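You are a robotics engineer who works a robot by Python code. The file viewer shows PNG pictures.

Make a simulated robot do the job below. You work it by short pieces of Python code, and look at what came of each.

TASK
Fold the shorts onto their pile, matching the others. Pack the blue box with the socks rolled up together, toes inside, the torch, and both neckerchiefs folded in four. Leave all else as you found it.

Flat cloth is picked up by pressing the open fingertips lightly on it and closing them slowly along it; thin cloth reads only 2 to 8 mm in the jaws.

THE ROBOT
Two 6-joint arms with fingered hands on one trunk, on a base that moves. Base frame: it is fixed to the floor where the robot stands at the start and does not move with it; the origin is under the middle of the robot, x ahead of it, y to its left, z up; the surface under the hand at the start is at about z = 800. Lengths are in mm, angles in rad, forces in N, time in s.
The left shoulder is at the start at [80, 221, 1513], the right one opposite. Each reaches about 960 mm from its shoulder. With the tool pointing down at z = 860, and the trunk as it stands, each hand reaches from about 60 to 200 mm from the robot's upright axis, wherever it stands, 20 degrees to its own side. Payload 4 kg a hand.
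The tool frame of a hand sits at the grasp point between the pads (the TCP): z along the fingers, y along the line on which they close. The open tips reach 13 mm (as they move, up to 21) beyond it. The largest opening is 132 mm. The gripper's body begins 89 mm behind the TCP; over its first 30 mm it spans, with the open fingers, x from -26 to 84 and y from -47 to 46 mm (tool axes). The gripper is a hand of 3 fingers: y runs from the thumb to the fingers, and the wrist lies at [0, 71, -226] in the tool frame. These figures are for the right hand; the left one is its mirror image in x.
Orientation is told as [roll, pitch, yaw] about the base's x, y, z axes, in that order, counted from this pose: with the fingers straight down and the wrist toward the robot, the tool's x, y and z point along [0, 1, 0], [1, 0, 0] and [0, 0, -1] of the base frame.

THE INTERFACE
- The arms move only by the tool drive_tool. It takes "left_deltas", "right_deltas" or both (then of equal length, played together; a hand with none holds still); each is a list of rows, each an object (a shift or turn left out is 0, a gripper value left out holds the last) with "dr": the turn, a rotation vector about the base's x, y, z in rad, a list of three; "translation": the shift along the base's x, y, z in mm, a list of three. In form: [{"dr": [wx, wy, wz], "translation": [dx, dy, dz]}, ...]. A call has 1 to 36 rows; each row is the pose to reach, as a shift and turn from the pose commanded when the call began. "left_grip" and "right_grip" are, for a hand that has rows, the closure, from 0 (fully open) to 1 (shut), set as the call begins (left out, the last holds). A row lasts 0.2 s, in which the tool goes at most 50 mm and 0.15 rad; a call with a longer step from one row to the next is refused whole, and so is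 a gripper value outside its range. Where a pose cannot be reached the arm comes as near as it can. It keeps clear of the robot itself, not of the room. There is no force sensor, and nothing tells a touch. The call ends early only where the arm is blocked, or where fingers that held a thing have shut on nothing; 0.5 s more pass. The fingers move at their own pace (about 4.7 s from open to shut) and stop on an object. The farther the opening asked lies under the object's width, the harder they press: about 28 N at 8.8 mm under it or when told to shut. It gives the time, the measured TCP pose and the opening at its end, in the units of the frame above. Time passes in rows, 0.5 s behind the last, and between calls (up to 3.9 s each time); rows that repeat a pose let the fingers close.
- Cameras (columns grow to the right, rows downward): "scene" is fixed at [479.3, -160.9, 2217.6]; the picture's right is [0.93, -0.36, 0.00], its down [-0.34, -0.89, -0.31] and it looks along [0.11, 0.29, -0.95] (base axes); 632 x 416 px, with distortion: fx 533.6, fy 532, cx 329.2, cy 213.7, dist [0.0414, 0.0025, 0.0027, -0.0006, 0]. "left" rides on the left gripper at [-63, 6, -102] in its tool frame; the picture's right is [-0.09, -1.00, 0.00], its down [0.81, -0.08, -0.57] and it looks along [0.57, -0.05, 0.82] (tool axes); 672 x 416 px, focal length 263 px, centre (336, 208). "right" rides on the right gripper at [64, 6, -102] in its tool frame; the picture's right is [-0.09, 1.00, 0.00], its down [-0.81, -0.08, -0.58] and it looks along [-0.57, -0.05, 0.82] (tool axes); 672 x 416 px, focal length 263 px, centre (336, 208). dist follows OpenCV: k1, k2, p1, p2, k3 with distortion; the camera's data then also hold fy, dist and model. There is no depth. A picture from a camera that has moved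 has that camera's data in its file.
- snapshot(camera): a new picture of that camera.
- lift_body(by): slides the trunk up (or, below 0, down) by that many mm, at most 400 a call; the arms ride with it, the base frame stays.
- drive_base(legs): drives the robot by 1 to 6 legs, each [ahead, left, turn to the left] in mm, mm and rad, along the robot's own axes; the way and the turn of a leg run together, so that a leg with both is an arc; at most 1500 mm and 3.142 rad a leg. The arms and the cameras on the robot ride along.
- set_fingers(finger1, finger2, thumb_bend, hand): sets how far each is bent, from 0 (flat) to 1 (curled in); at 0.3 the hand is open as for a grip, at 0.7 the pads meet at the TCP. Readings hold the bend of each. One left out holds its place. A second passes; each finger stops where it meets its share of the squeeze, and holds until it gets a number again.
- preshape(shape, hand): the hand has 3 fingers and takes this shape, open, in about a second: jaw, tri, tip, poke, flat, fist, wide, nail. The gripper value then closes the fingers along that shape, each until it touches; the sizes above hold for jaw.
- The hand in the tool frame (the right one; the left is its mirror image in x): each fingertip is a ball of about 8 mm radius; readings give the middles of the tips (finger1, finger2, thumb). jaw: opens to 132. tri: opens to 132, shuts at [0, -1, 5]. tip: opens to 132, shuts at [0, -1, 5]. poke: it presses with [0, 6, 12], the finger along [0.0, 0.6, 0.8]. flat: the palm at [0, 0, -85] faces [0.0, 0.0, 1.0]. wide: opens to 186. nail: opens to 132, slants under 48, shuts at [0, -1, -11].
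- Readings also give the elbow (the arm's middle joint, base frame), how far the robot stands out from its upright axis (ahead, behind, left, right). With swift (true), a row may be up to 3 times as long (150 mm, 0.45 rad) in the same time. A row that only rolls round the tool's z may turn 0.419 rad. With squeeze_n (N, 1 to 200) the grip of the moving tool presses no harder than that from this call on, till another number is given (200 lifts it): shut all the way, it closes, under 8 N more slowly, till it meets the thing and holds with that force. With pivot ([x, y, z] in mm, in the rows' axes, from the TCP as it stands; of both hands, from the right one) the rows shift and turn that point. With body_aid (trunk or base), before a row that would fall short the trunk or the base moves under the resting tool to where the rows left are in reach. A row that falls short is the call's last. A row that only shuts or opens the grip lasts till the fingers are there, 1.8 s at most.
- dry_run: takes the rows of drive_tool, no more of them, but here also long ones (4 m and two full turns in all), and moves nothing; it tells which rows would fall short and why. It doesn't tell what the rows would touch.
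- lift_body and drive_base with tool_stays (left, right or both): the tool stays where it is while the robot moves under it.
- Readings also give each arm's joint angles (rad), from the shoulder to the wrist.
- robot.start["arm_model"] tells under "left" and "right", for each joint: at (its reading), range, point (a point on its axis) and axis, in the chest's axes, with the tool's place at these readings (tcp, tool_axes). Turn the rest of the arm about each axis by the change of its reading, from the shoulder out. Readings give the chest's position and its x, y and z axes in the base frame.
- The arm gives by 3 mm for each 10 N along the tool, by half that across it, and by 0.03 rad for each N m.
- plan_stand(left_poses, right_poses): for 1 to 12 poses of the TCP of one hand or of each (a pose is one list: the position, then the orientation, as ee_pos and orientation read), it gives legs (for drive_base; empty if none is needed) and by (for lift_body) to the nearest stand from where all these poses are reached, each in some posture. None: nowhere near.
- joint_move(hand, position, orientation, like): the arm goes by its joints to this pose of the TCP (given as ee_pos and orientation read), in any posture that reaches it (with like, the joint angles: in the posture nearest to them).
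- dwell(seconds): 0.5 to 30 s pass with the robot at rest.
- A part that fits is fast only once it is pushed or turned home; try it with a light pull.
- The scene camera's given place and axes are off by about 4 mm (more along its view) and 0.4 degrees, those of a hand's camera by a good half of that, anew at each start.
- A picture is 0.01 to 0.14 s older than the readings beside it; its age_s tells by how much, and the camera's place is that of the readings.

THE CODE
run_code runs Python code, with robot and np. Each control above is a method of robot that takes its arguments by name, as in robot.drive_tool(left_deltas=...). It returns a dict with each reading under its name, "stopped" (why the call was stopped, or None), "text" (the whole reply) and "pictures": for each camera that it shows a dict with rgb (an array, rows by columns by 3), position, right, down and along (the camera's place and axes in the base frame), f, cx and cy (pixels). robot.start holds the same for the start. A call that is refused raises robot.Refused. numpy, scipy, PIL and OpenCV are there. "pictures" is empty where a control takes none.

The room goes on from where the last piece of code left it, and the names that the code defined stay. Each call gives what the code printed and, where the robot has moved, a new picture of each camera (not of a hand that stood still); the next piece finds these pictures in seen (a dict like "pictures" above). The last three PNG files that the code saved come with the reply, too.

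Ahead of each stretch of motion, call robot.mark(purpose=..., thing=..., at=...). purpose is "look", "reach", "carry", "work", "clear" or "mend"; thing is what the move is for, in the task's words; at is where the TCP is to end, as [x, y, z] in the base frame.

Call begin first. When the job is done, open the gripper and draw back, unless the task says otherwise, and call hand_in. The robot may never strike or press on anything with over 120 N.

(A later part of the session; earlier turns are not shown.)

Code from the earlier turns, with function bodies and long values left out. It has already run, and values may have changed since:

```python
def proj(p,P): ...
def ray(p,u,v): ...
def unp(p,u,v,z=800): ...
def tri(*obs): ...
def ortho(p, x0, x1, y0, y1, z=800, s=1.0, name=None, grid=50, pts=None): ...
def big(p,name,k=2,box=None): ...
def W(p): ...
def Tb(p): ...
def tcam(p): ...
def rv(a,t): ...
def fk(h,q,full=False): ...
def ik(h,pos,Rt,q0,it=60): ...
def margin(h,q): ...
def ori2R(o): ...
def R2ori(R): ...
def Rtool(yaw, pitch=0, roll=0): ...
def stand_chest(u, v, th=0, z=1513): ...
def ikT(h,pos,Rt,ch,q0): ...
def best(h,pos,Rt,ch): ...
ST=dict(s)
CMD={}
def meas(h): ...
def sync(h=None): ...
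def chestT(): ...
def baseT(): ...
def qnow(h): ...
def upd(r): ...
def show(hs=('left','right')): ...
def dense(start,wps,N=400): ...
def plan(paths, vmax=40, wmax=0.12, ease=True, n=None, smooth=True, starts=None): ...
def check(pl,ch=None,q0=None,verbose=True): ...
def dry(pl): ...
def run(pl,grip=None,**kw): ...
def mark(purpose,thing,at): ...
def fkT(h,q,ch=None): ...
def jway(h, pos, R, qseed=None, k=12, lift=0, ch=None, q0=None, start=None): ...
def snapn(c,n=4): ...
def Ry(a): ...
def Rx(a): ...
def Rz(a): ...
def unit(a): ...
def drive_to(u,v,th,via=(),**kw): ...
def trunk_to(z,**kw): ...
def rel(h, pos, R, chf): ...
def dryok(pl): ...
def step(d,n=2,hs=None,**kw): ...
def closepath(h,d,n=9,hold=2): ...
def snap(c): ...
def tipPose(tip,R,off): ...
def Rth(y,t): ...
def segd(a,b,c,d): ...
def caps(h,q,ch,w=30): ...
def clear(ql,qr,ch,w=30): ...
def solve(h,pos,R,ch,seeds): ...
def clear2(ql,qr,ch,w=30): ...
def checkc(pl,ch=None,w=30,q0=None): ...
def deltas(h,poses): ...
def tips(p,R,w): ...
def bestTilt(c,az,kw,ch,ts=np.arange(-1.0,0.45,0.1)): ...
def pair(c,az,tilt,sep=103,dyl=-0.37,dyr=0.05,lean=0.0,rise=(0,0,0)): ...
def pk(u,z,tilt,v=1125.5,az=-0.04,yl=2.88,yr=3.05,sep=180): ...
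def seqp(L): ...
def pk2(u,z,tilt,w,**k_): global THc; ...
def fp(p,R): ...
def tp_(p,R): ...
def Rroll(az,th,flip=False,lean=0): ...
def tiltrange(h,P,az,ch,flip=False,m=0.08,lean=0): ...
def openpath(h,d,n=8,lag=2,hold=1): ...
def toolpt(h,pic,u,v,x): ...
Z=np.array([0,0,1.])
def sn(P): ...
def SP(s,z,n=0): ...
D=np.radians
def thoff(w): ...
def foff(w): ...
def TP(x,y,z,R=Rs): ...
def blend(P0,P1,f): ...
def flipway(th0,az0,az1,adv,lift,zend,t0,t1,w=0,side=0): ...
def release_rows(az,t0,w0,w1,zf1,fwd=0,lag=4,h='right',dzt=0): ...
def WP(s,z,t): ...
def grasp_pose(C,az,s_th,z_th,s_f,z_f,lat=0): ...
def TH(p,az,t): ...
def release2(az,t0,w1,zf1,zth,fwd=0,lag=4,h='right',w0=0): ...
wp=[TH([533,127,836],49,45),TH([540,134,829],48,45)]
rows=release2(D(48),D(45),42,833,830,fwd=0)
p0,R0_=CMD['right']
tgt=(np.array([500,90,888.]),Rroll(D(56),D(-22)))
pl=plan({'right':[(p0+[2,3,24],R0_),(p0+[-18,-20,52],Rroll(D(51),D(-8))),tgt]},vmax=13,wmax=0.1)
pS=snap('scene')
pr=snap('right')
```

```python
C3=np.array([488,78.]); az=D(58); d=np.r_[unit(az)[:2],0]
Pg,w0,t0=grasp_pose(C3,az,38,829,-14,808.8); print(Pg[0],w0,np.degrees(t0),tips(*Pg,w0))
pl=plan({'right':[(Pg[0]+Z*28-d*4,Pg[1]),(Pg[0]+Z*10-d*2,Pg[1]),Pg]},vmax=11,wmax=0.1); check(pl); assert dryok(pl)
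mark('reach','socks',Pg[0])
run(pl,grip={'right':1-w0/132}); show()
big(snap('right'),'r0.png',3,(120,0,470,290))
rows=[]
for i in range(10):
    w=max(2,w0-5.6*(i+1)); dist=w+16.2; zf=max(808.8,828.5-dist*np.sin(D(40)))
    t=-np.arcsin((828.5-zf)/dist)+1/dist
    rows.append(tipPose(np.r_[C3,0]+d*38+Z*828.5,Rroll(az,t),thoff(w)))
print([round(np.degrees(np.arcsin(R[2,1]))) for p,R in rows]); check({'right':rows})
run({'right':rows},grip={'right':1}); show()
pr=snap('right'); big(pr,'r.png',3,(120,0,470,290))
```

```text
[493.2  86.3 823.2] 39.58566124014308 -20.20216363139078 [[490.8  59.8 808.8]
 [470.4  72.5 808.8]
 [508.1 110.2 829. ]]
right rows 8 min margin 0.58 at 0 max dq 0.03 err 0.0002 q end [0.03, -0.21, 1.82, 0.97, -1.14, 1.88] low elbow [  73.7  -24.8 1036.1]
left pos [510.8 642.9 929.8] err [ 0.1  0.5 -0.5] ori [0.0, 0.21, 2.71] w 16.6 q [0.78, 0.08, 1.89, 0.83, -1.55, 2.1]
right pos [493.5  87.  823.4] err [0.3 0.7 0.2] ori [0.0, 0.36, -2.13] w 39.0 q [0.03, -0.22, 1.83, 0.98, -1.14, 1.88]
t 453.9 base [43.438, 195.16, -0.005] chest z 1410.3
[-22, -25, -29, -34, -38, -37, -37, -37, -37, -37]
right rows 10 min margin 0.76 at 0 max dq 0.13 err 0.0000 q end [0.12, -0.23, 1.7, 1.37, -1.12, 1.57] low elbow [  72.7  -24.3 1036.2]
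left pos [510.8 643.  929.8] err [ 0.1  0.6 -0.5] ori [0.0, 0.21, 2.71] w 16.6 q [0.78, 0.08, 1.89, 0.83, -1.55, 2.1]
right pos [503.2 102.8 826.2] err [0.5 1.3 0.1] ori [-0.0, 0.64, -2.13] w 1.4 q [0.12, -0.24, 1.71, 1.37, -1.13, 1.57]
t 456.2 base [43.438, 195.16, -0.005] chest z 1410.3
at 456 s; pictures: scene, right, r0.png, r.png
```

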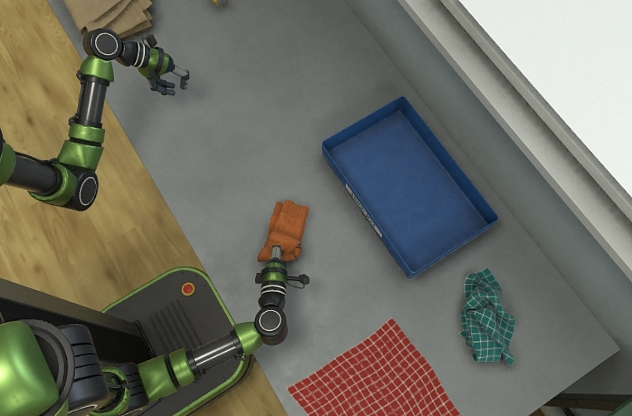

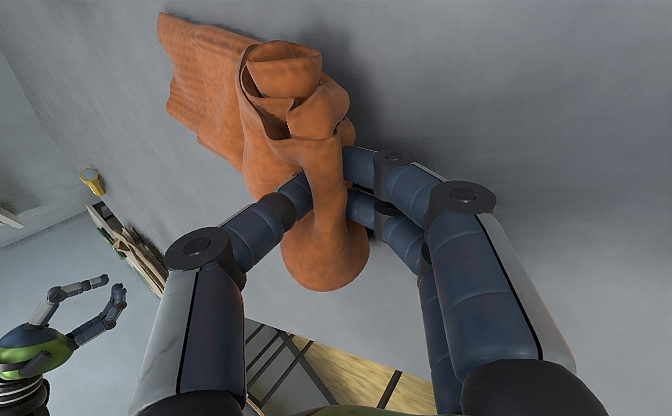

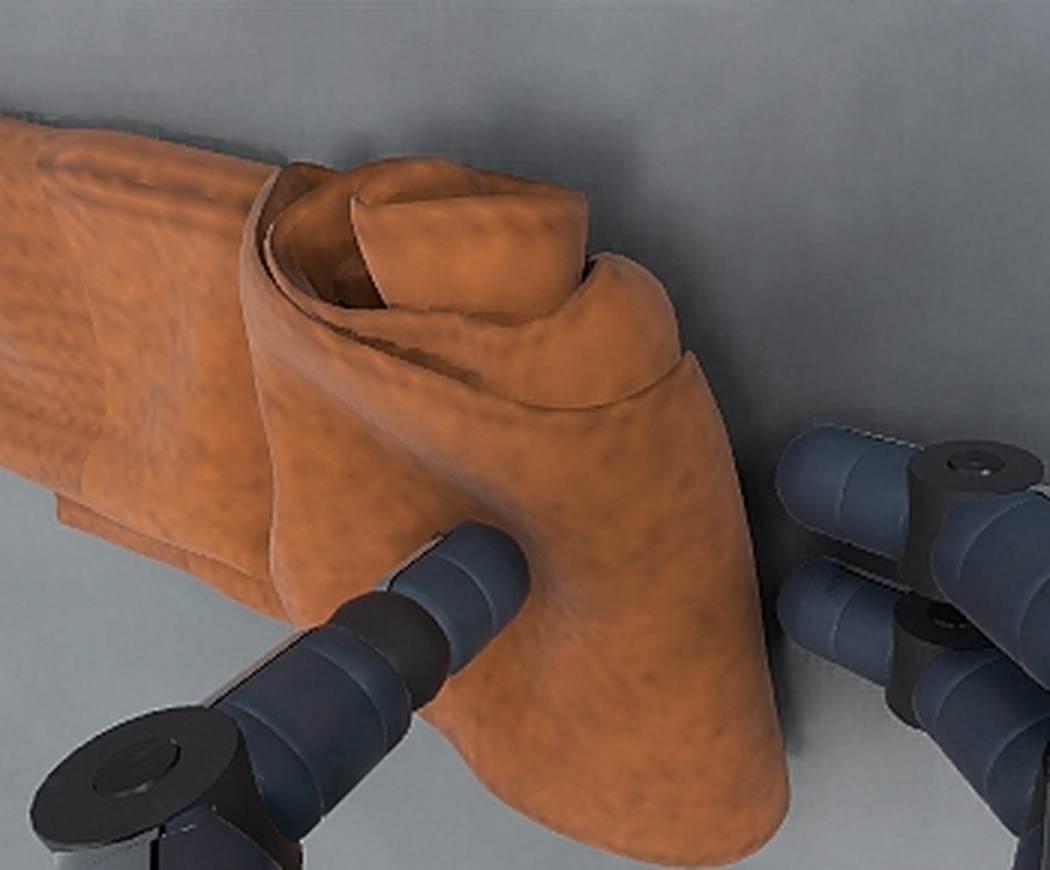

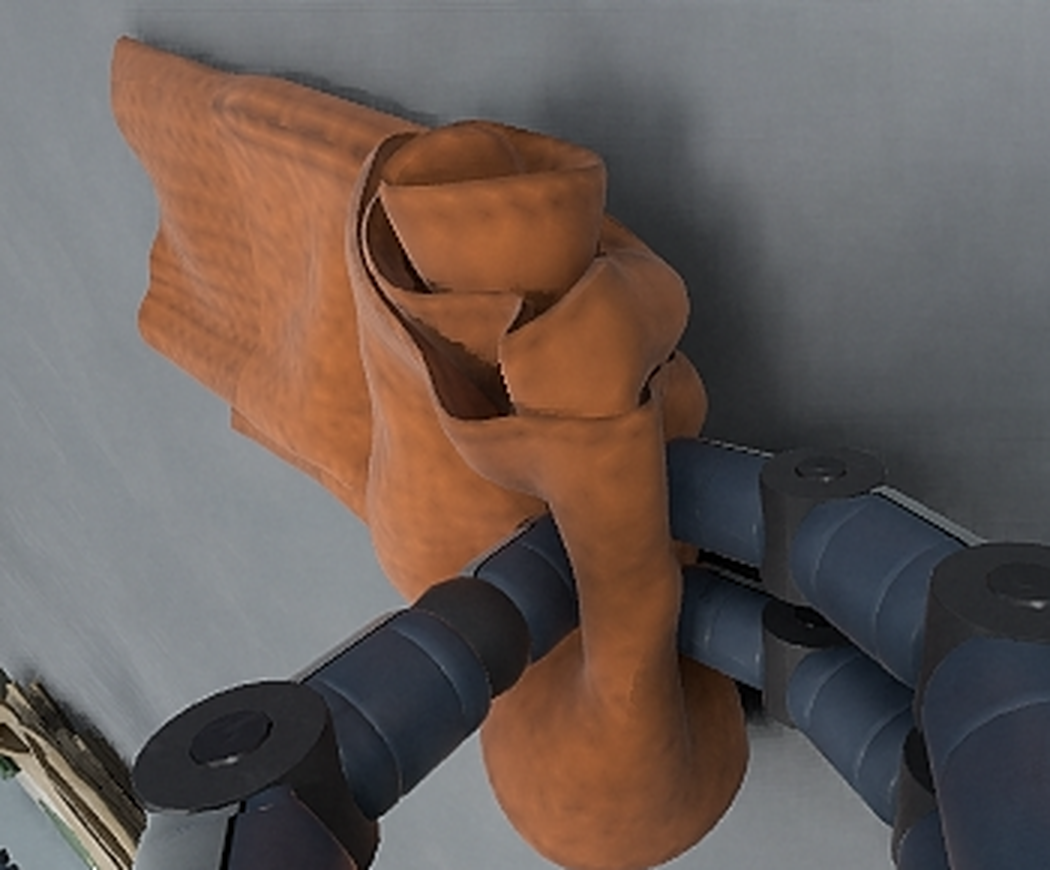

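```python
pS=snap('scene'); ortho(pS,420,700,20,300,z=812,s=3,name='o0.png')
th0=tips(*CMD['right'],0)[2]
wp=[TH(th0+[5,6,18],56,-22),TH([533,134,866],50,2),TH([562,158,864],46,26),TH([584,177,846],44,40)]
pl=plan({'right':wp},vmax=8,wmax=0.09); check(pl); assert dryok(pl)
mark('work','socks',wp[-1][0])
run(pl); show()
pS=snap('scene'); pr=snap('right'); ortho(pS,420,700,20,300,z=815,s=3,name='o.png'); big(pr,'r.png',3,(120,10,470,290))
```

```text
right rows 20 min margin 0.17 at 19 max dq 0.14 err 0.0001 q end [-0.46, 0.64, 0.87, 0.0, -1.51, 2.83] low elbow [ 121.7  -25.  1033.9]
left pos [510.9 643.2 929.6] err [ 0.2  0.8 -0.7] ori [0.0, 0.21, 2.71] w 16.6 q [0.78, 0.07, 1.9, 0.83, -1.55, 2.1]
right pos [581.2 176.3 854.6] err [ 0.   2.1 -0.3] ori [0.0, -0.7, -2.37] w 2.6 q [-0.47, 0.62, 0.91, 0.0, -1.53, 2.84]
t 461.1 base [43.438, 195.16, -0.005] chest z 1410.2
at 461 s; pictures: scene, right, o0.png, o.png, r.png
```

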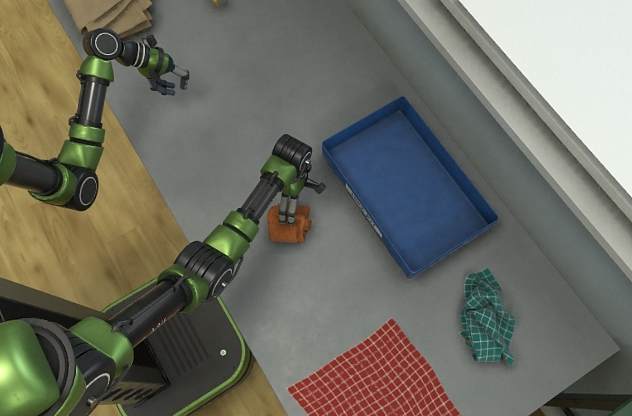

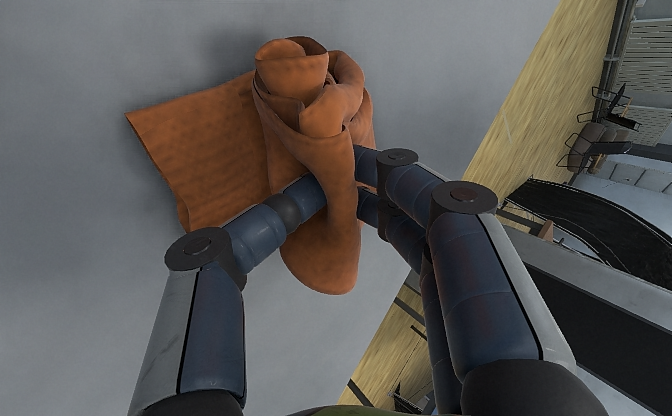

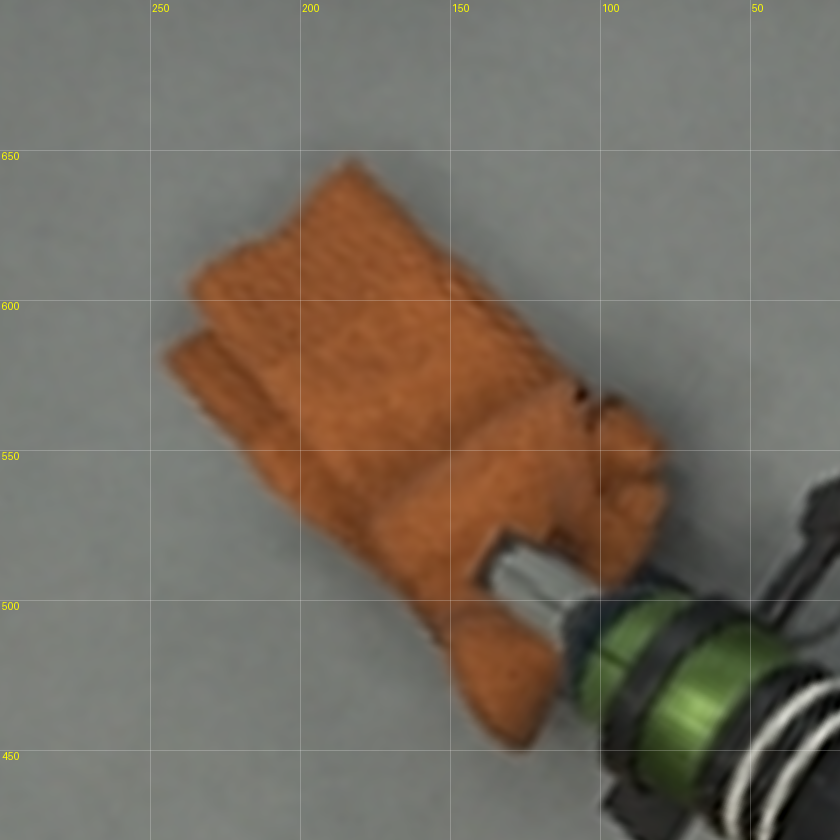

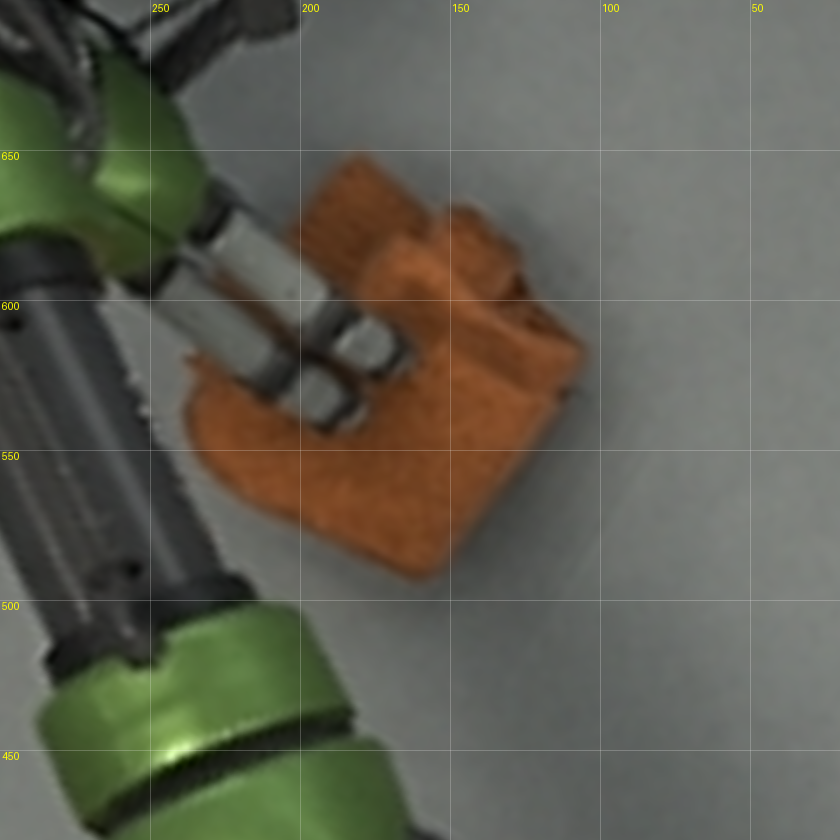

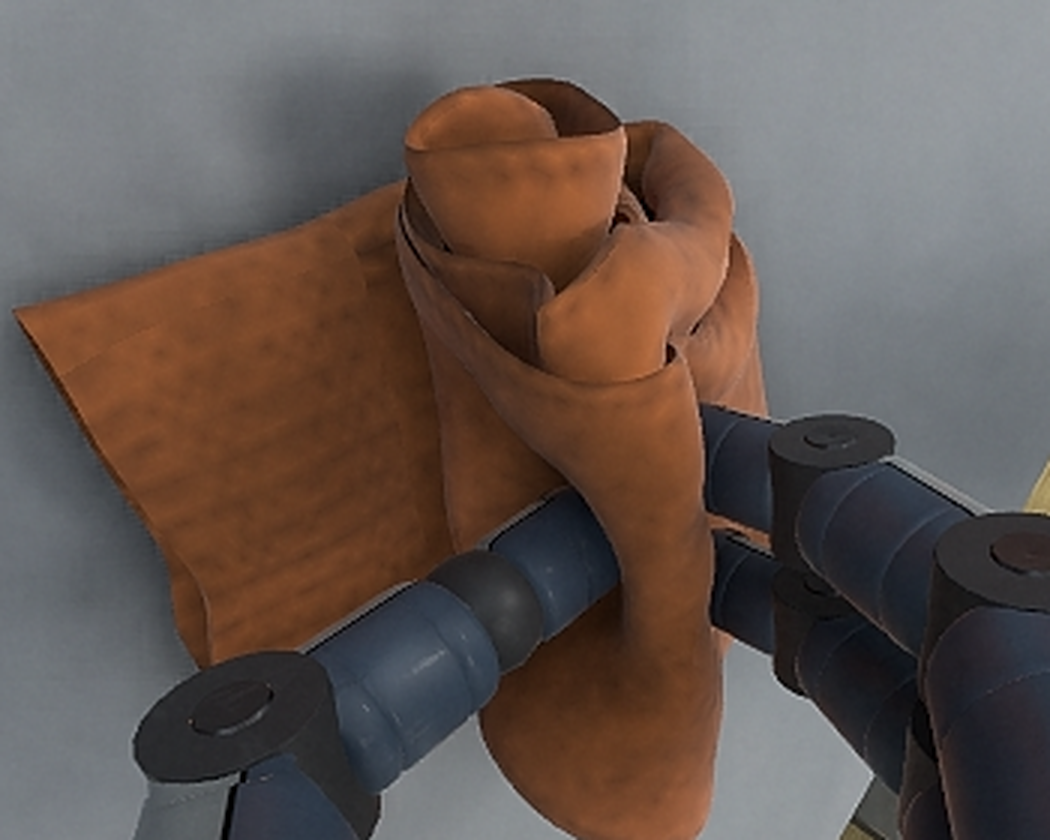

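```python
ps=snap('scene'); pr=snap('right'); sync(); show()
ortho(ps,430,730,20,330,z=820,s=3,name='o1.png',grid=50)
big(pr,'r1.png',2)
big(ps,'s1.png',2)
```

```text
left pos [510.9 643.2 929.6] err [0. 0. 0.] ori [0.0, 0.21, 2.71] w 16.6 q [0.78, 0.07, 1.9, 0.83, -1.55, 2.1]
right pos [581.2 176.3 854.6] err [0. 0. 0.] ori [0.0, -0.7, -2.37] w 2.6 q [-0.47, 0.62, 0.91, 0.0, -1.53, 2.84]
t 461.1 base [43.438, 195.16, -0.005] chest z 1410.2
at 461 s; pictures: o1.png, r1.png, s1.png
```

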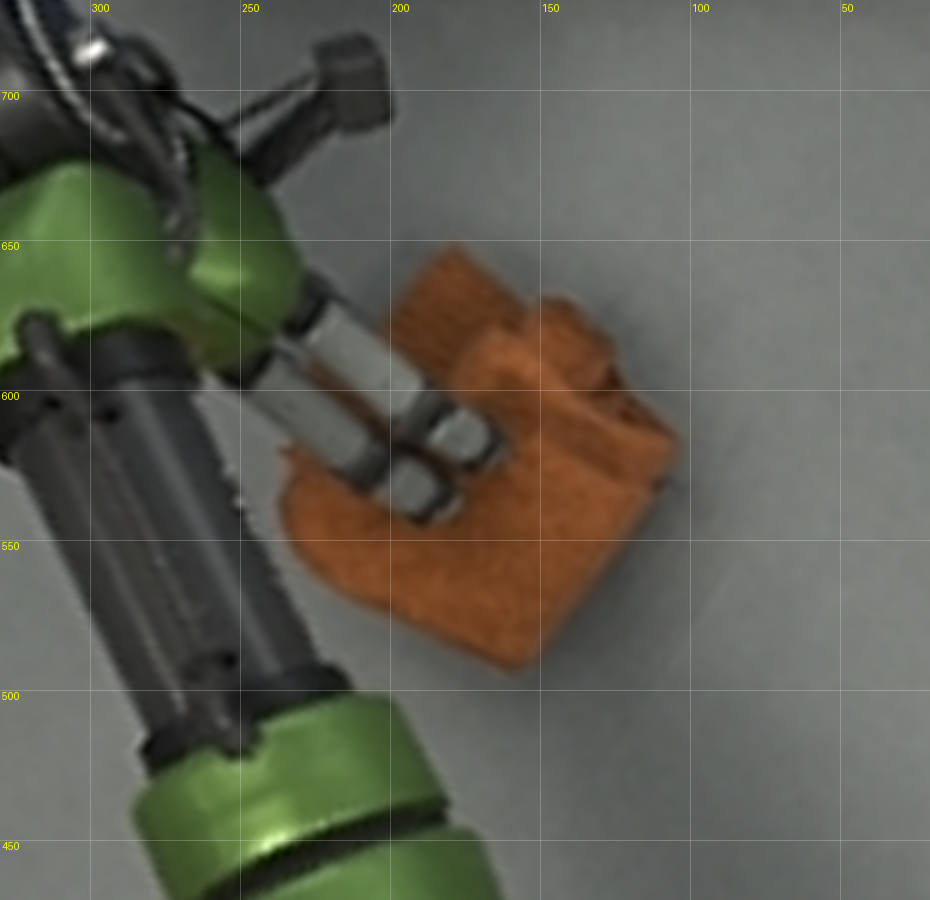

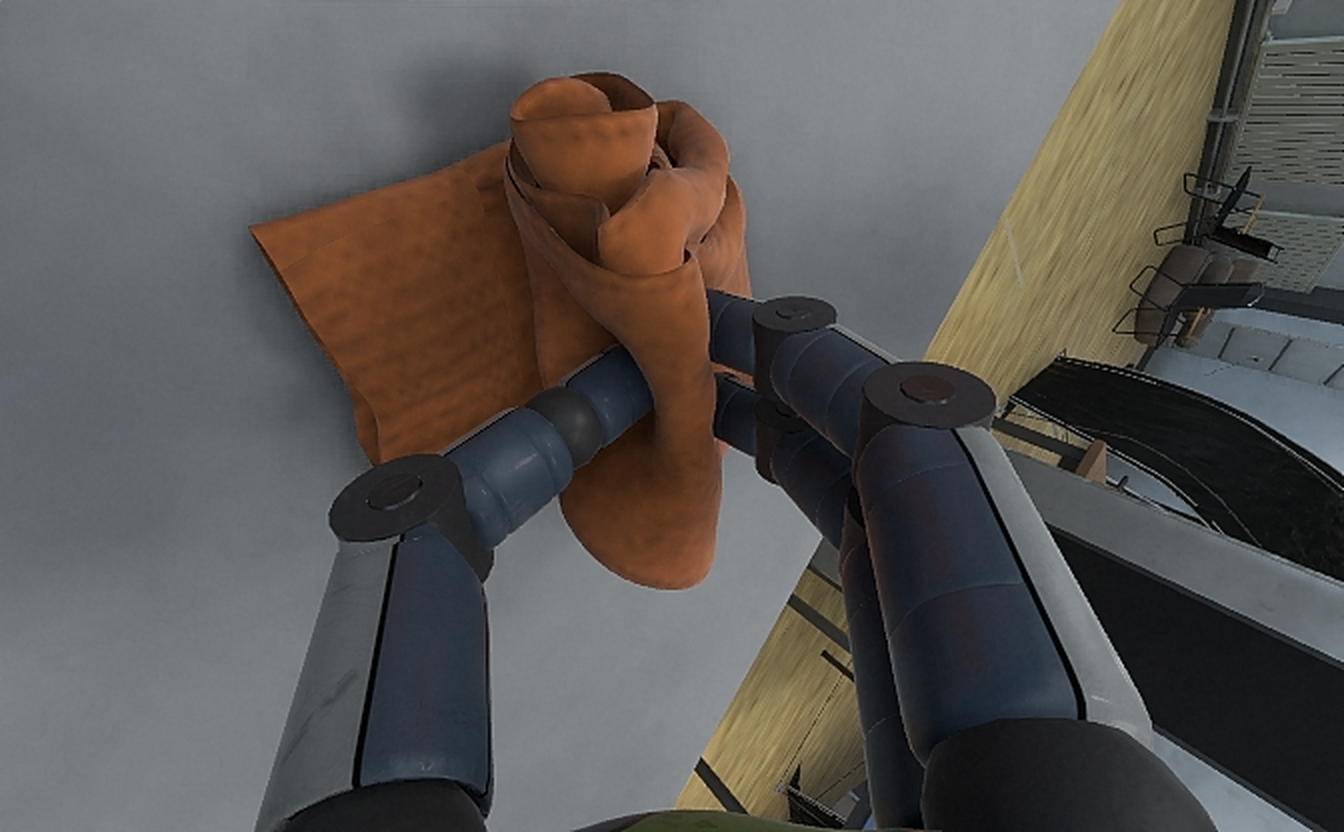

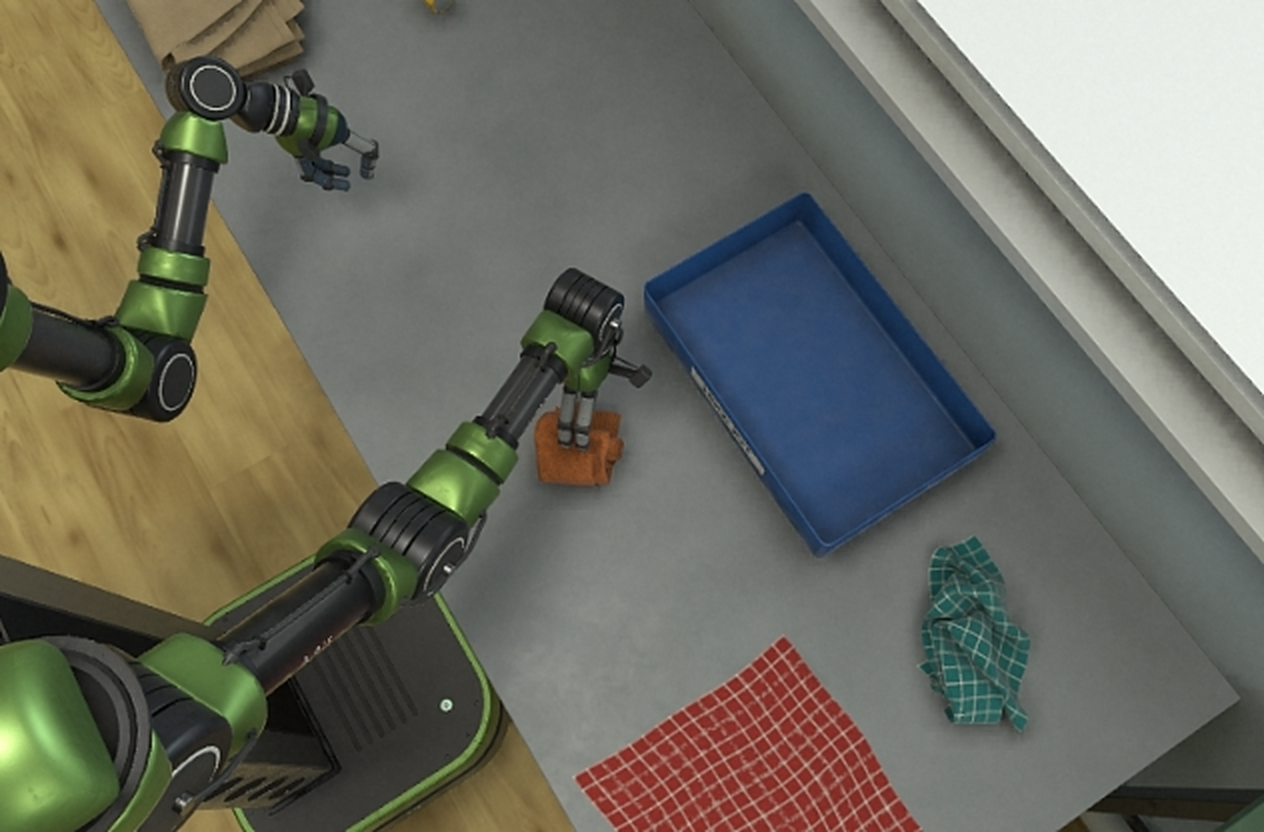

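```python
d=np.r_[unit(D(44))[:2],0]
p,R=CMD['right']; th0=p+R@thoff(0); print(th0)
P1=TH(np.r_[(th0+d*12)[:2],836],44,40)
pl=plan({'right':[P1]},vmax=6)
print(len(pl['right'])); print(check(pl))
save=dict(CMD); CMD['right']=P1
rows=release2(D(44),D(40),46,836,831)
CMD.update(save)
print(check({'right':pl['right']+rows}))
for p_,R_ in rows: print(np.round(p_,1),np.round(np.degrees(np.arccos(-R_[2,2])),1))
```

```text
[584.  179.1 845.7]
5
right rows 5 min margin 0.16 at 4 max dq 0.06 err 0.0002 q end [-0.47, 0.7, 0.73, 0.0, -1.43, 2.84] low elbow [ 345.1   89.2 1133.7]
{'right': array([-0.5,  0.7,  0.7,  0. , -1.4,  2.8])}
right rows 19 min margin 0.16 at 4 max dq 0.12 err 0.0002 q end [-0.4, 0.3, 1.39, 0.23, -1.14, 2.74] low elbow [ 253.    31.9 1064.1]
{'right': array([-0.4,  0.3,  1.4,  0.2, -1.1,  2.7])}
[589.9 184.7 843.7] 37.5
[589.9 184.7 842.6] 34.2
[589.8 184.7 841.5] 30.9
[589.8 184.6 840.4] 27.8
[591.4 186.2 838.8] 21.8
[593.  187.8 837.7] 15.8
[594.7 189.4 838.3] 11.0
[596.4 191.1 838.3] 9.4
[598.2 192.8 838.3] 8.3
[600.  194.5 838.3] 7.4
[601.8 196.3 838.3] 6.6
[603.6 198.  838.3] 6.0
[605.5 199.8 838.3] 5.5
[605.5 199.8 838.3] 5.5
at 461 s; pictures: none, as the robot has not moved
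```

```python
mark('work','socks (roll up)',P1[0])
run(pl)
rows=release2(D(44),D(40),46,836,831)
mark('clear','socks',rows[-1][0])
run({'right':rows},grip={'right':1-46/132}); show()
ps=snap('scene'); pr=snap('right')
ortho(ps,430,730,20,330,z=820,s=3,name='o1.png',grid=50)
big(pr,'r1.png',2)
```

```text
left pos [510.9 643.3 929.6] err [0.  0.1 0. ] ori [0.0, 0.21, 2.71] w 16.6 q [0.78, 0.07, 1.9, 0.83, -1.55, 2.1]
right pos [605.9 198.8 838.8] err [ 0.4 -1.   0.5] ori [0.0, -0.09, -2.38] w 47.5 q [-0.4, 0.29, 1.42, 0.22, -1.14, 2.74]
t 466.4 base [43.438, 195.16, -0.005] chest z 1410.3
at 466 s; pictures: scene, right, o1.png, r1.png
```

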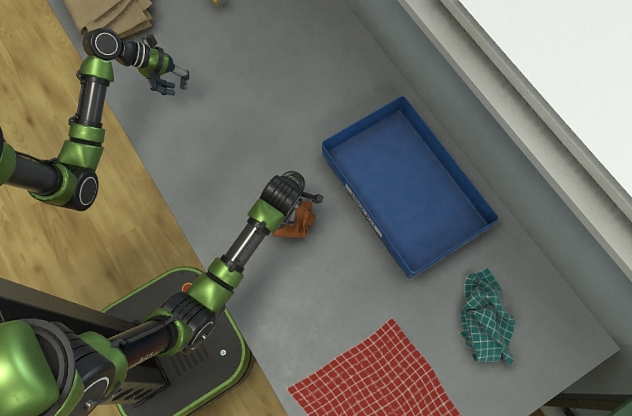

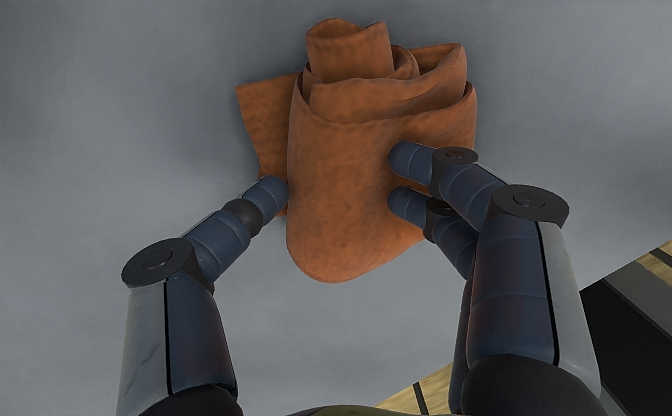

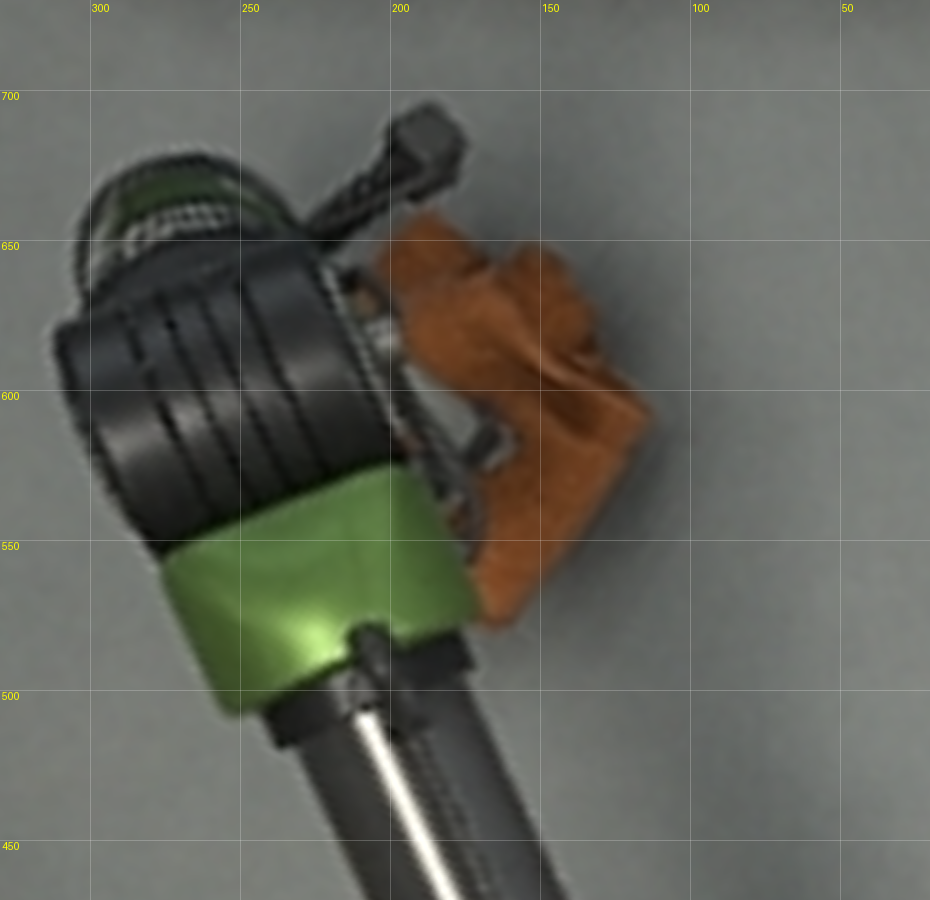

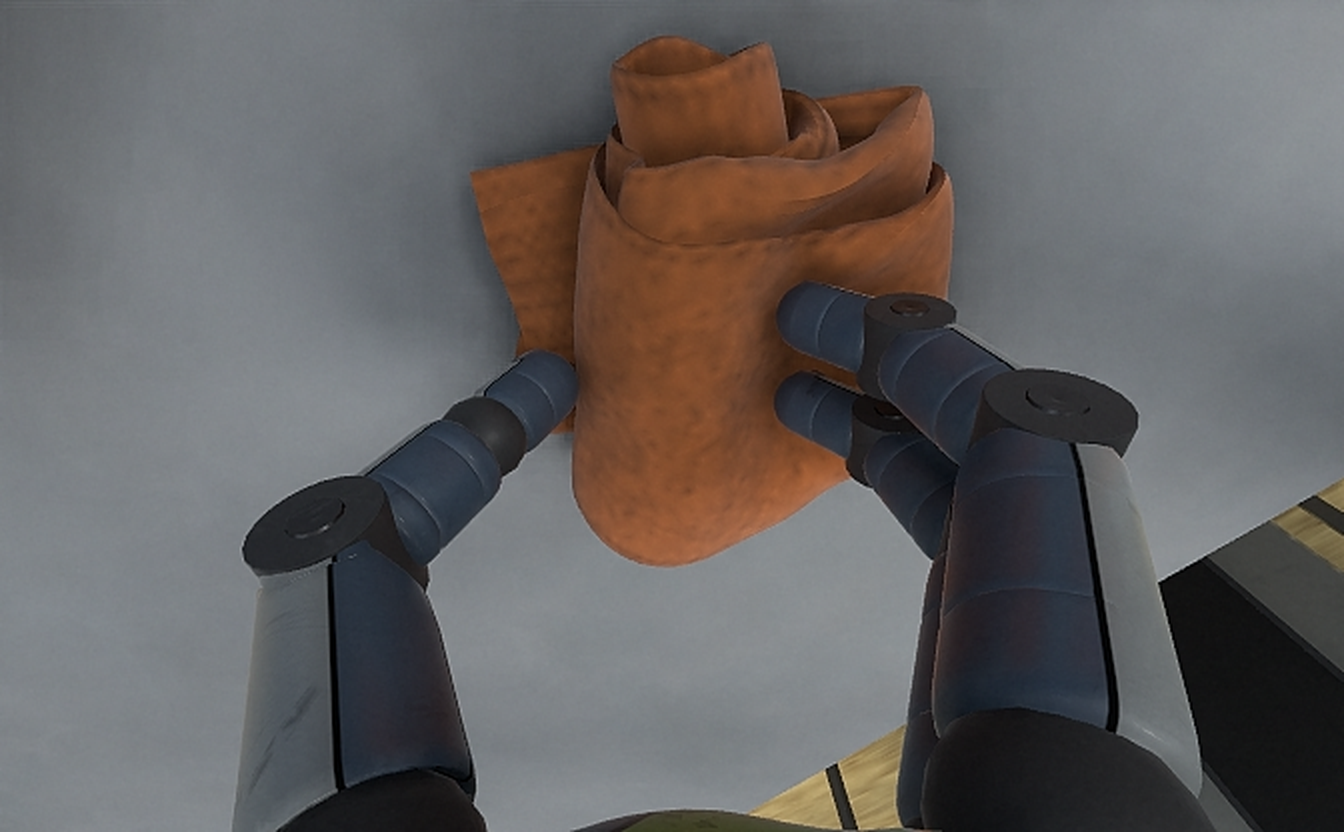

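```python
def sl(P,az=44): 
    d=unit(D(az))[:2]; n=np.array([d[1],-d[0]]); return np.round([P[:2]@d,P[:2]@n,P[2]],0)
for nm,(x,y,z) in dict(nose1=(580,230,828),nose2=(575,450,828),rear1=(950,180,828),rear0=(925,90,825),cuff1=(472,172,803),cuff2=(520,340,803),cuff3=(553,430,803),heel=(660,565,828),core=(690,50,820),rearout=(845,480,828)).items():
    P=unp(pr,x/2,y/2,z); print(nm,np.round(P),sl(P))
p,R=CMD['right']
for t in tips(p,R,47): print(np.round(t),sl(t))
ortho(pr,480,700,70,290,z=825,s=4,name='o2.png',grid=20)
```

```text
nose1 [640. 184. 828.] [589. 312. 828.]
nose2 [610. 233. 828.] [601. 256. 828.]
rear1 [585. 130. 828.] [511. 313. 828.]
rear0 [601. 123. 825.] [518. 329. 825.]
cuff1 [665. 195. 803.] [613. 322. 803.]
cuff2 [634. 226. 803.] [613. 278. 803.]
cuff3 [611. 248. 803.] [611. 246. 803.]
heel [562. 258. 828.] [584. 205. 828.]
core [641. 146. 820.] [563. 340. 820.]
rearout [539. 198. 828.] [526. 232. 828.]
[591. 169. 836.] [543. 289. 836.]
[575. 187. 836.] [543. 265. 836.]
[628. 222. 831.] [606. 277. 831.]
at 466 s; pictures: o2.png
```

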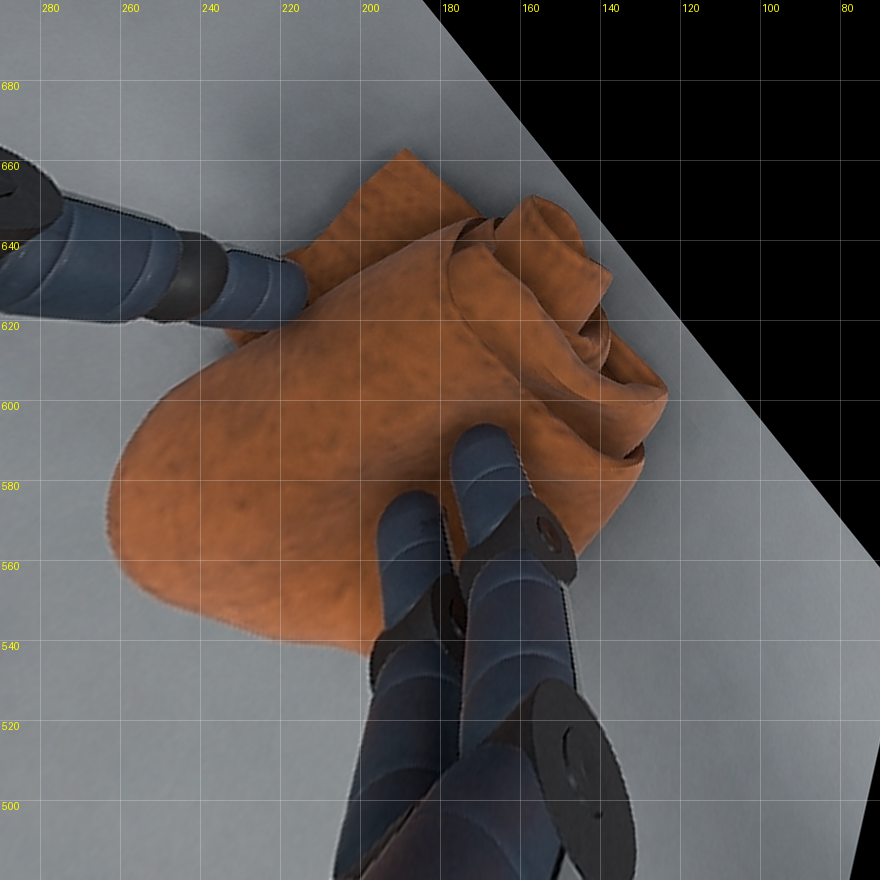

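```python
az=D(44); d=np.r_[unit(az)[:2],0]; nn=np.array([d[1],-d[0],0])
def GP(s_th,z_th,w,z_f,lat):
    t=np.arcsin((z_f-z_th+1)/(w+16.2))
    return tipPose(d*s_th+nn*lat+Z*z_th,Rroll(az,t),thoff(w))
rows=[]
n=13
for i in range(n+1):
    w=47+(118-47)*np.clip((i+0.5)/n,0,1)
    zf=836+(856-836)*min(1,(i+1)/3)
    rows.append(GP(606+5*min(1,(i+1)/4),831+3*min(1,(i+1)/3),w,zf,277+6*min(1,(i+1)/n)))
for f in (0.2,0.5,0.8,1.0):
    rows.append(GP(611,834+(821-834)*f,118,856+(817-856)*f,283))
print(check({'right':rows}))
for r_ in rows[-5:]: print([sl(t) for t in tips(*r_,118)][::2])
mark('reach','socks roll',rows[-1][0])
run({'right':rows},grip={'right':1-118/132}); show()
pr=snap('right'); big(pr,'r1.png',2)
```

```text
right rows 18 min margin 0.21 at 2 max dq 0.09 err 0.0002 q end [-0.34, 0.16, 1.52, 0.33, -1.03, 2.64] low elbow [ 208.4    6.7 1046.8]
{'right': array([-0.3,  0.2,  1.5,  0.3, -1. ,  2.6])}
[array([479., 295., 856.]), array([611., 283., 834.])]
[array([478., 295., 848.]), array([611., 283., 831.])]
[array([477., 295., 837.]), array([611., 283., 828.])]
[array([477., 295., 825.]), array([611., 283., 824.])]
[array([477., 295., 817.]), array([611., 283., 821.])]
left pos [511.  643.2 929.6] err [ 0.1 -0.   0. ] ori [0.0, 0.21, 2.71] w 16.6 q [0.78, 0.07, 1.9, 0.83, -1.55, 2.1]
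right pos [586.8 172.3 824.5] err [-0.5 -1.5  0.7] ori [-0.0, 0.02, -2.37] w 118.0 q [-0.34, 0.15, 1.55, 0.32, -1.04, 2.64]
t 470.5 base [43.438, 195.16, -0.005] chest z 1410.3
at 470 s; pictures: scene, right, r1.png
```

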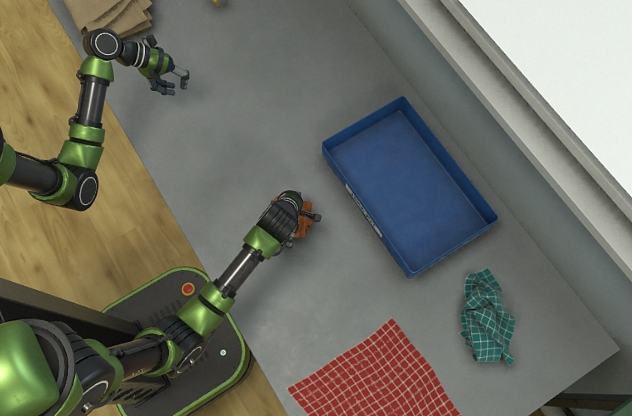

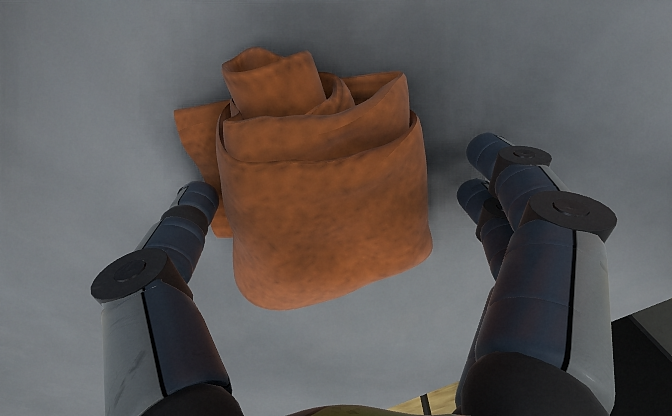

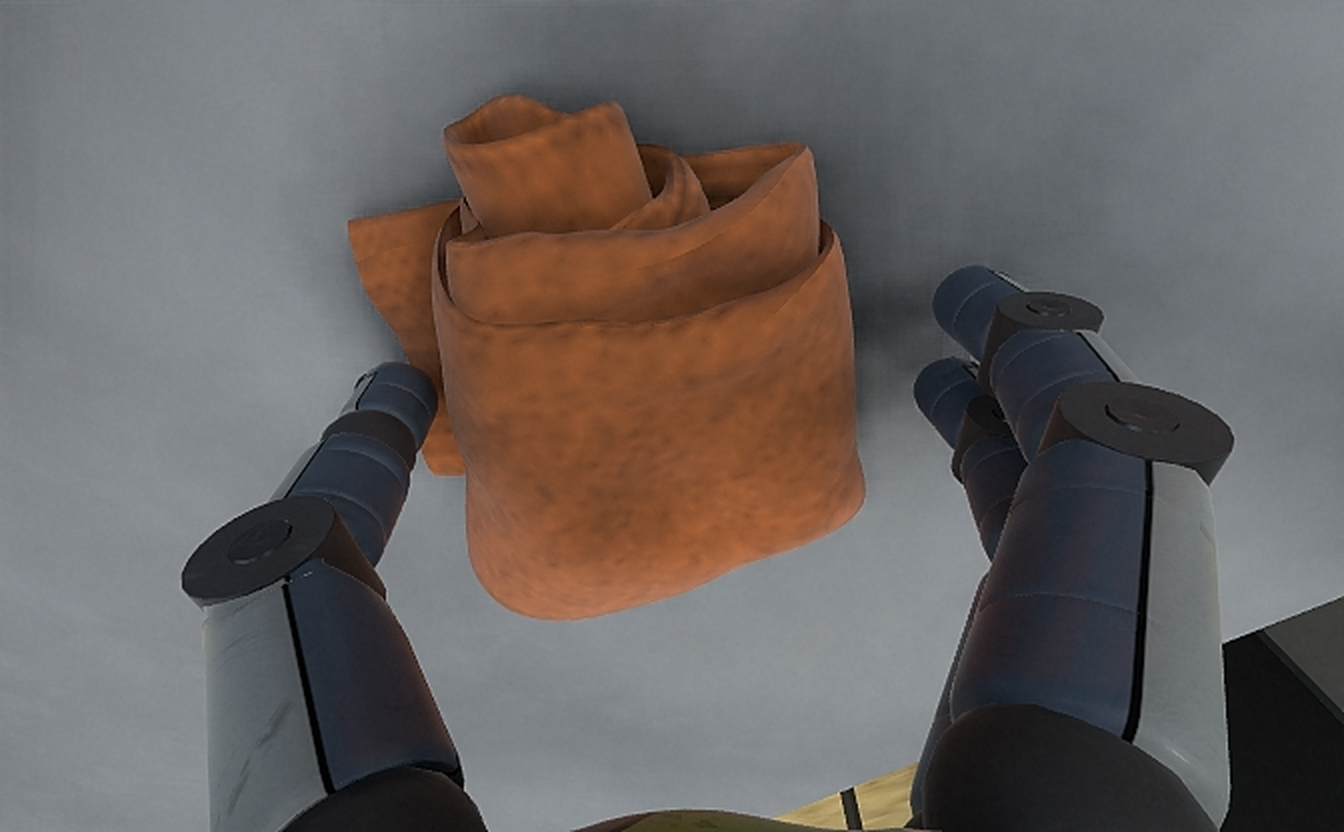

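```python
rows=[]; n=17
for i in range(n+1):
    f=np.clip((i+0.5)/n,0,1); w=118+(24-118)*f
    g=np.clip((f-0.2)/0.7,0,1)
    rows.append(GP(611-14*f,821+3*g,w,817+12*g,283))
print(check({'right':rows}))
run({'right':rows},grip={'right':1-24/132}); show()
pr=snap('right'); big(pr,'r1.png',2)
```

```text
right rows 18 min margin 0.26 at 17 max dq 0.03 err 0.0002 q end [-0.4, 0.35, 1.31, 0.21, -1.15, 2.74] low elbow [ 209.1    7.  1047. ]
{'right': array([-0.4,  0.4,  1.3,  0.2, -1.2,  2.7])}
left pos [510.9 643.2 929.7] err [0.  0.  0.1] ori [0.0, 0.21, 2.71] w 16.6 q [0.78, 0.07, 1.9, 0.83, -1.55, 2.1]
right pos [611.6 196.1 831.9] err [-0.1 -1.3  0.6] ori [-0.0, -0.15, -2.37] w 17.2 q [-0.4, 0.34, 1.34, 0.21, -1.16, 2.74]
t 474.4 base [43.438, 195.16, -0.005] chest z 1410.3
at 474 s; pictures: scene, right, r1.png
```

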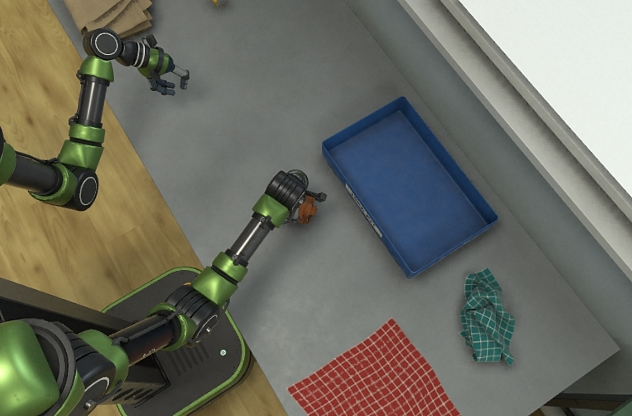

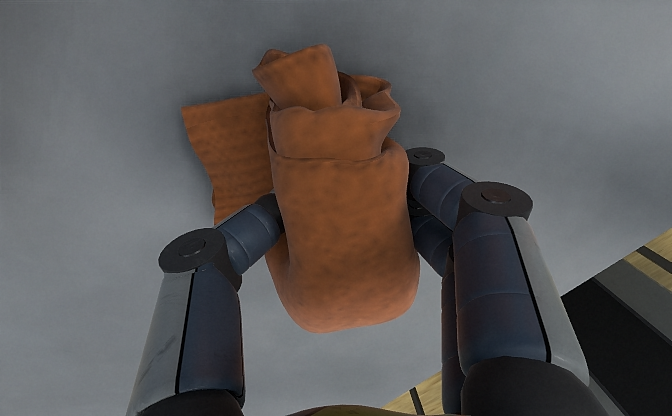

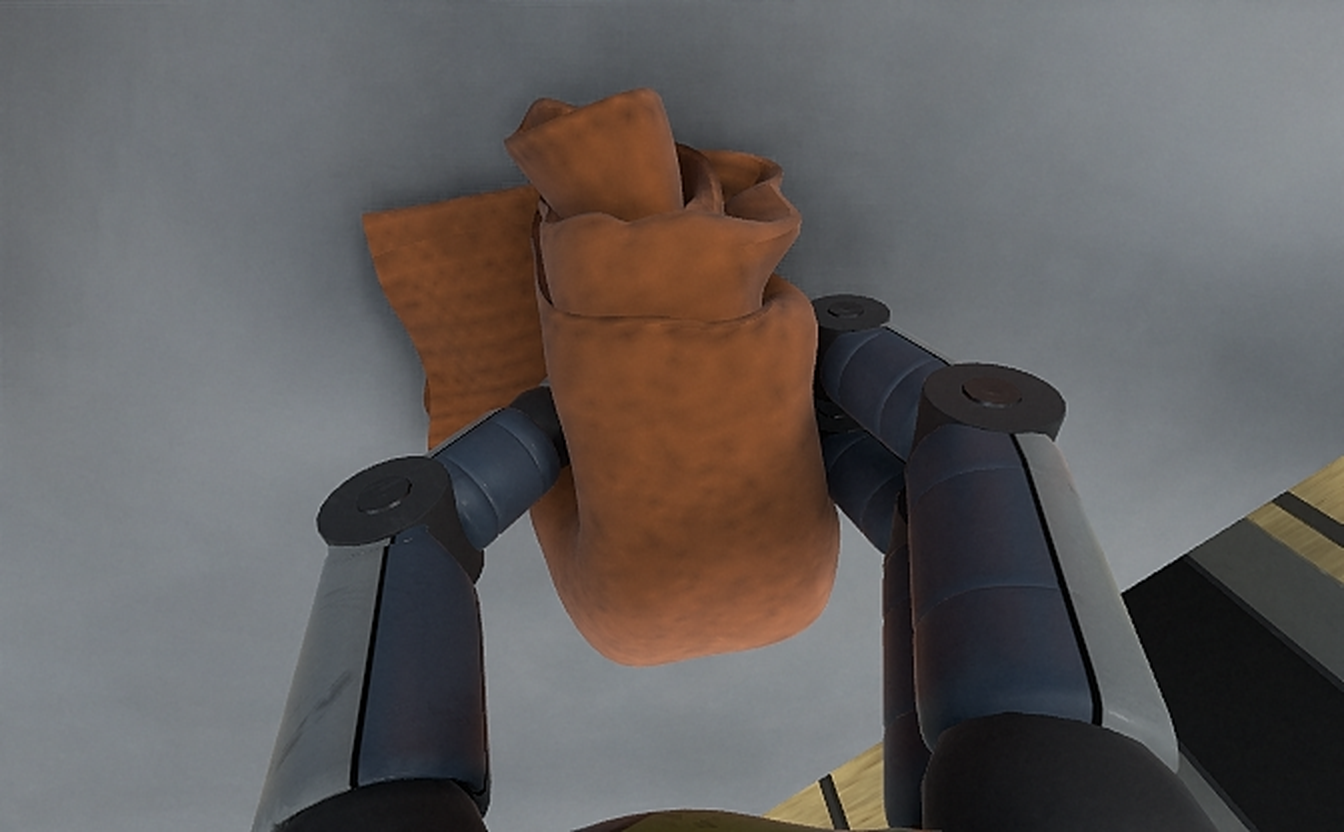

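```python
ps=snap('scene')
ortho(ps,600,1120,-200,1150,z=815,s=1,name='o1.png',grid=50)
print(ST['text'][:1500])
for b in [(190,520,0),(190,450,0),(170,500,0.0)]:
  for z in (1410,1380):
    ch=stand_chest(*b,z)
    print(b,z,[round(best('right',np.array(p,float),Rroll(D(a),D(t),lean=D(l)),ch)[0],2) for p,a,t,l in [((880,280,1020),90,8,0),((880,280,920),90,8,0),((880,215,835),90,8,0),((880,235,833),90,22,0),((880,280,1020),90,8,-12)]],
       [round(best('left',np.array([760,985,zz],float),Rtool(D(y)),ch)[0],2) for y in (14.4,194.4) for zz in (820,950)])
```

```text
t: 474.4
left_ee_pos: [372.9, 731.9, 929.7]
left_orientation: [0.002, 0.213, 2.906]
left_gripper_width: 16.6
left_shape: jaw
left_bend: [0.65, 0.65, 0.65]
left_fingertips: [[-12.1, 15.6, 4.9], [12.7, 15.6, 5.2], [-0.2, -16.3, 4.6]]
left_joint angles: [0.778, 0.073, 0.0, 1.895, 0.834, -1.55, 2.1]
left_elbow: [72.0, 485.0, 1039.0]
right_ee_pos: [560.5, 313.7, 831.9]
right_orientation: [-0.003, -0.15, -2.175]
right_gripper_width: 17.2
right_shape: jaw
right_bend: [0.64, 0.64, 0.65]
right_fingertips: [[12.9, 18.1, 4.8], [-12.4, 18.2, 6.3], [0.1, -16.3, 3.3]]
right_joint angles: [-0.401, 0.339, 0.0, 1.337, 0.208, -1.162, 2.742]
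right_elbow: [254.0, 88.0, 1069.0]
right joints allow a turn about the tool's z of: [0.175, -2.094]
trunk travel left (down, up): [-663.0, 177.0]
robot x, y, heading: [3.8, 199.9, 0.195]
stands out: [650.0, 290.0, 560.0, 310.0]
chest position: [3.0, 200.6, 1410.3]
chest axes: [[0.9807, 0.1955, -0.0022], [-0.1955, 0.9807, -0.001], [0.0019, 0.0015, 1.0]]
(190, 520, 0) 1410 [0.05, 0.27, 0.49, 0.54, 0.13] [0.03, -0.44, 0.16, 0.09]
(190, 520, 0) 1380 [0.0, 0.2, 0.39, 0.44, 0.08] [-0.12, -0.51, 0.14, 0.07]
(190, 450, 0) 1410 [0.11, 0.32, 0.51, 0.57, 0.19] [-9, -0.31, 0.31, 0.21]
(190, 450, 0) 1380 [0.05, 0.25, 0.41, 0.47, 0.13] [-9, -0.39, 0.28, 0.19]
(170, 500, 0.0) 1410 [0.11, 0.33, 0.18, 0.45, 0.18] [-9, -0.35, 0.18, 0.11]
(170, 500, 0.0) 1380 [0.06, 0.26, 0.47, 0.52, 0.13] [-9, -0.43, 0.16, 0.09]
at 474 s; pictures: o1.png
```

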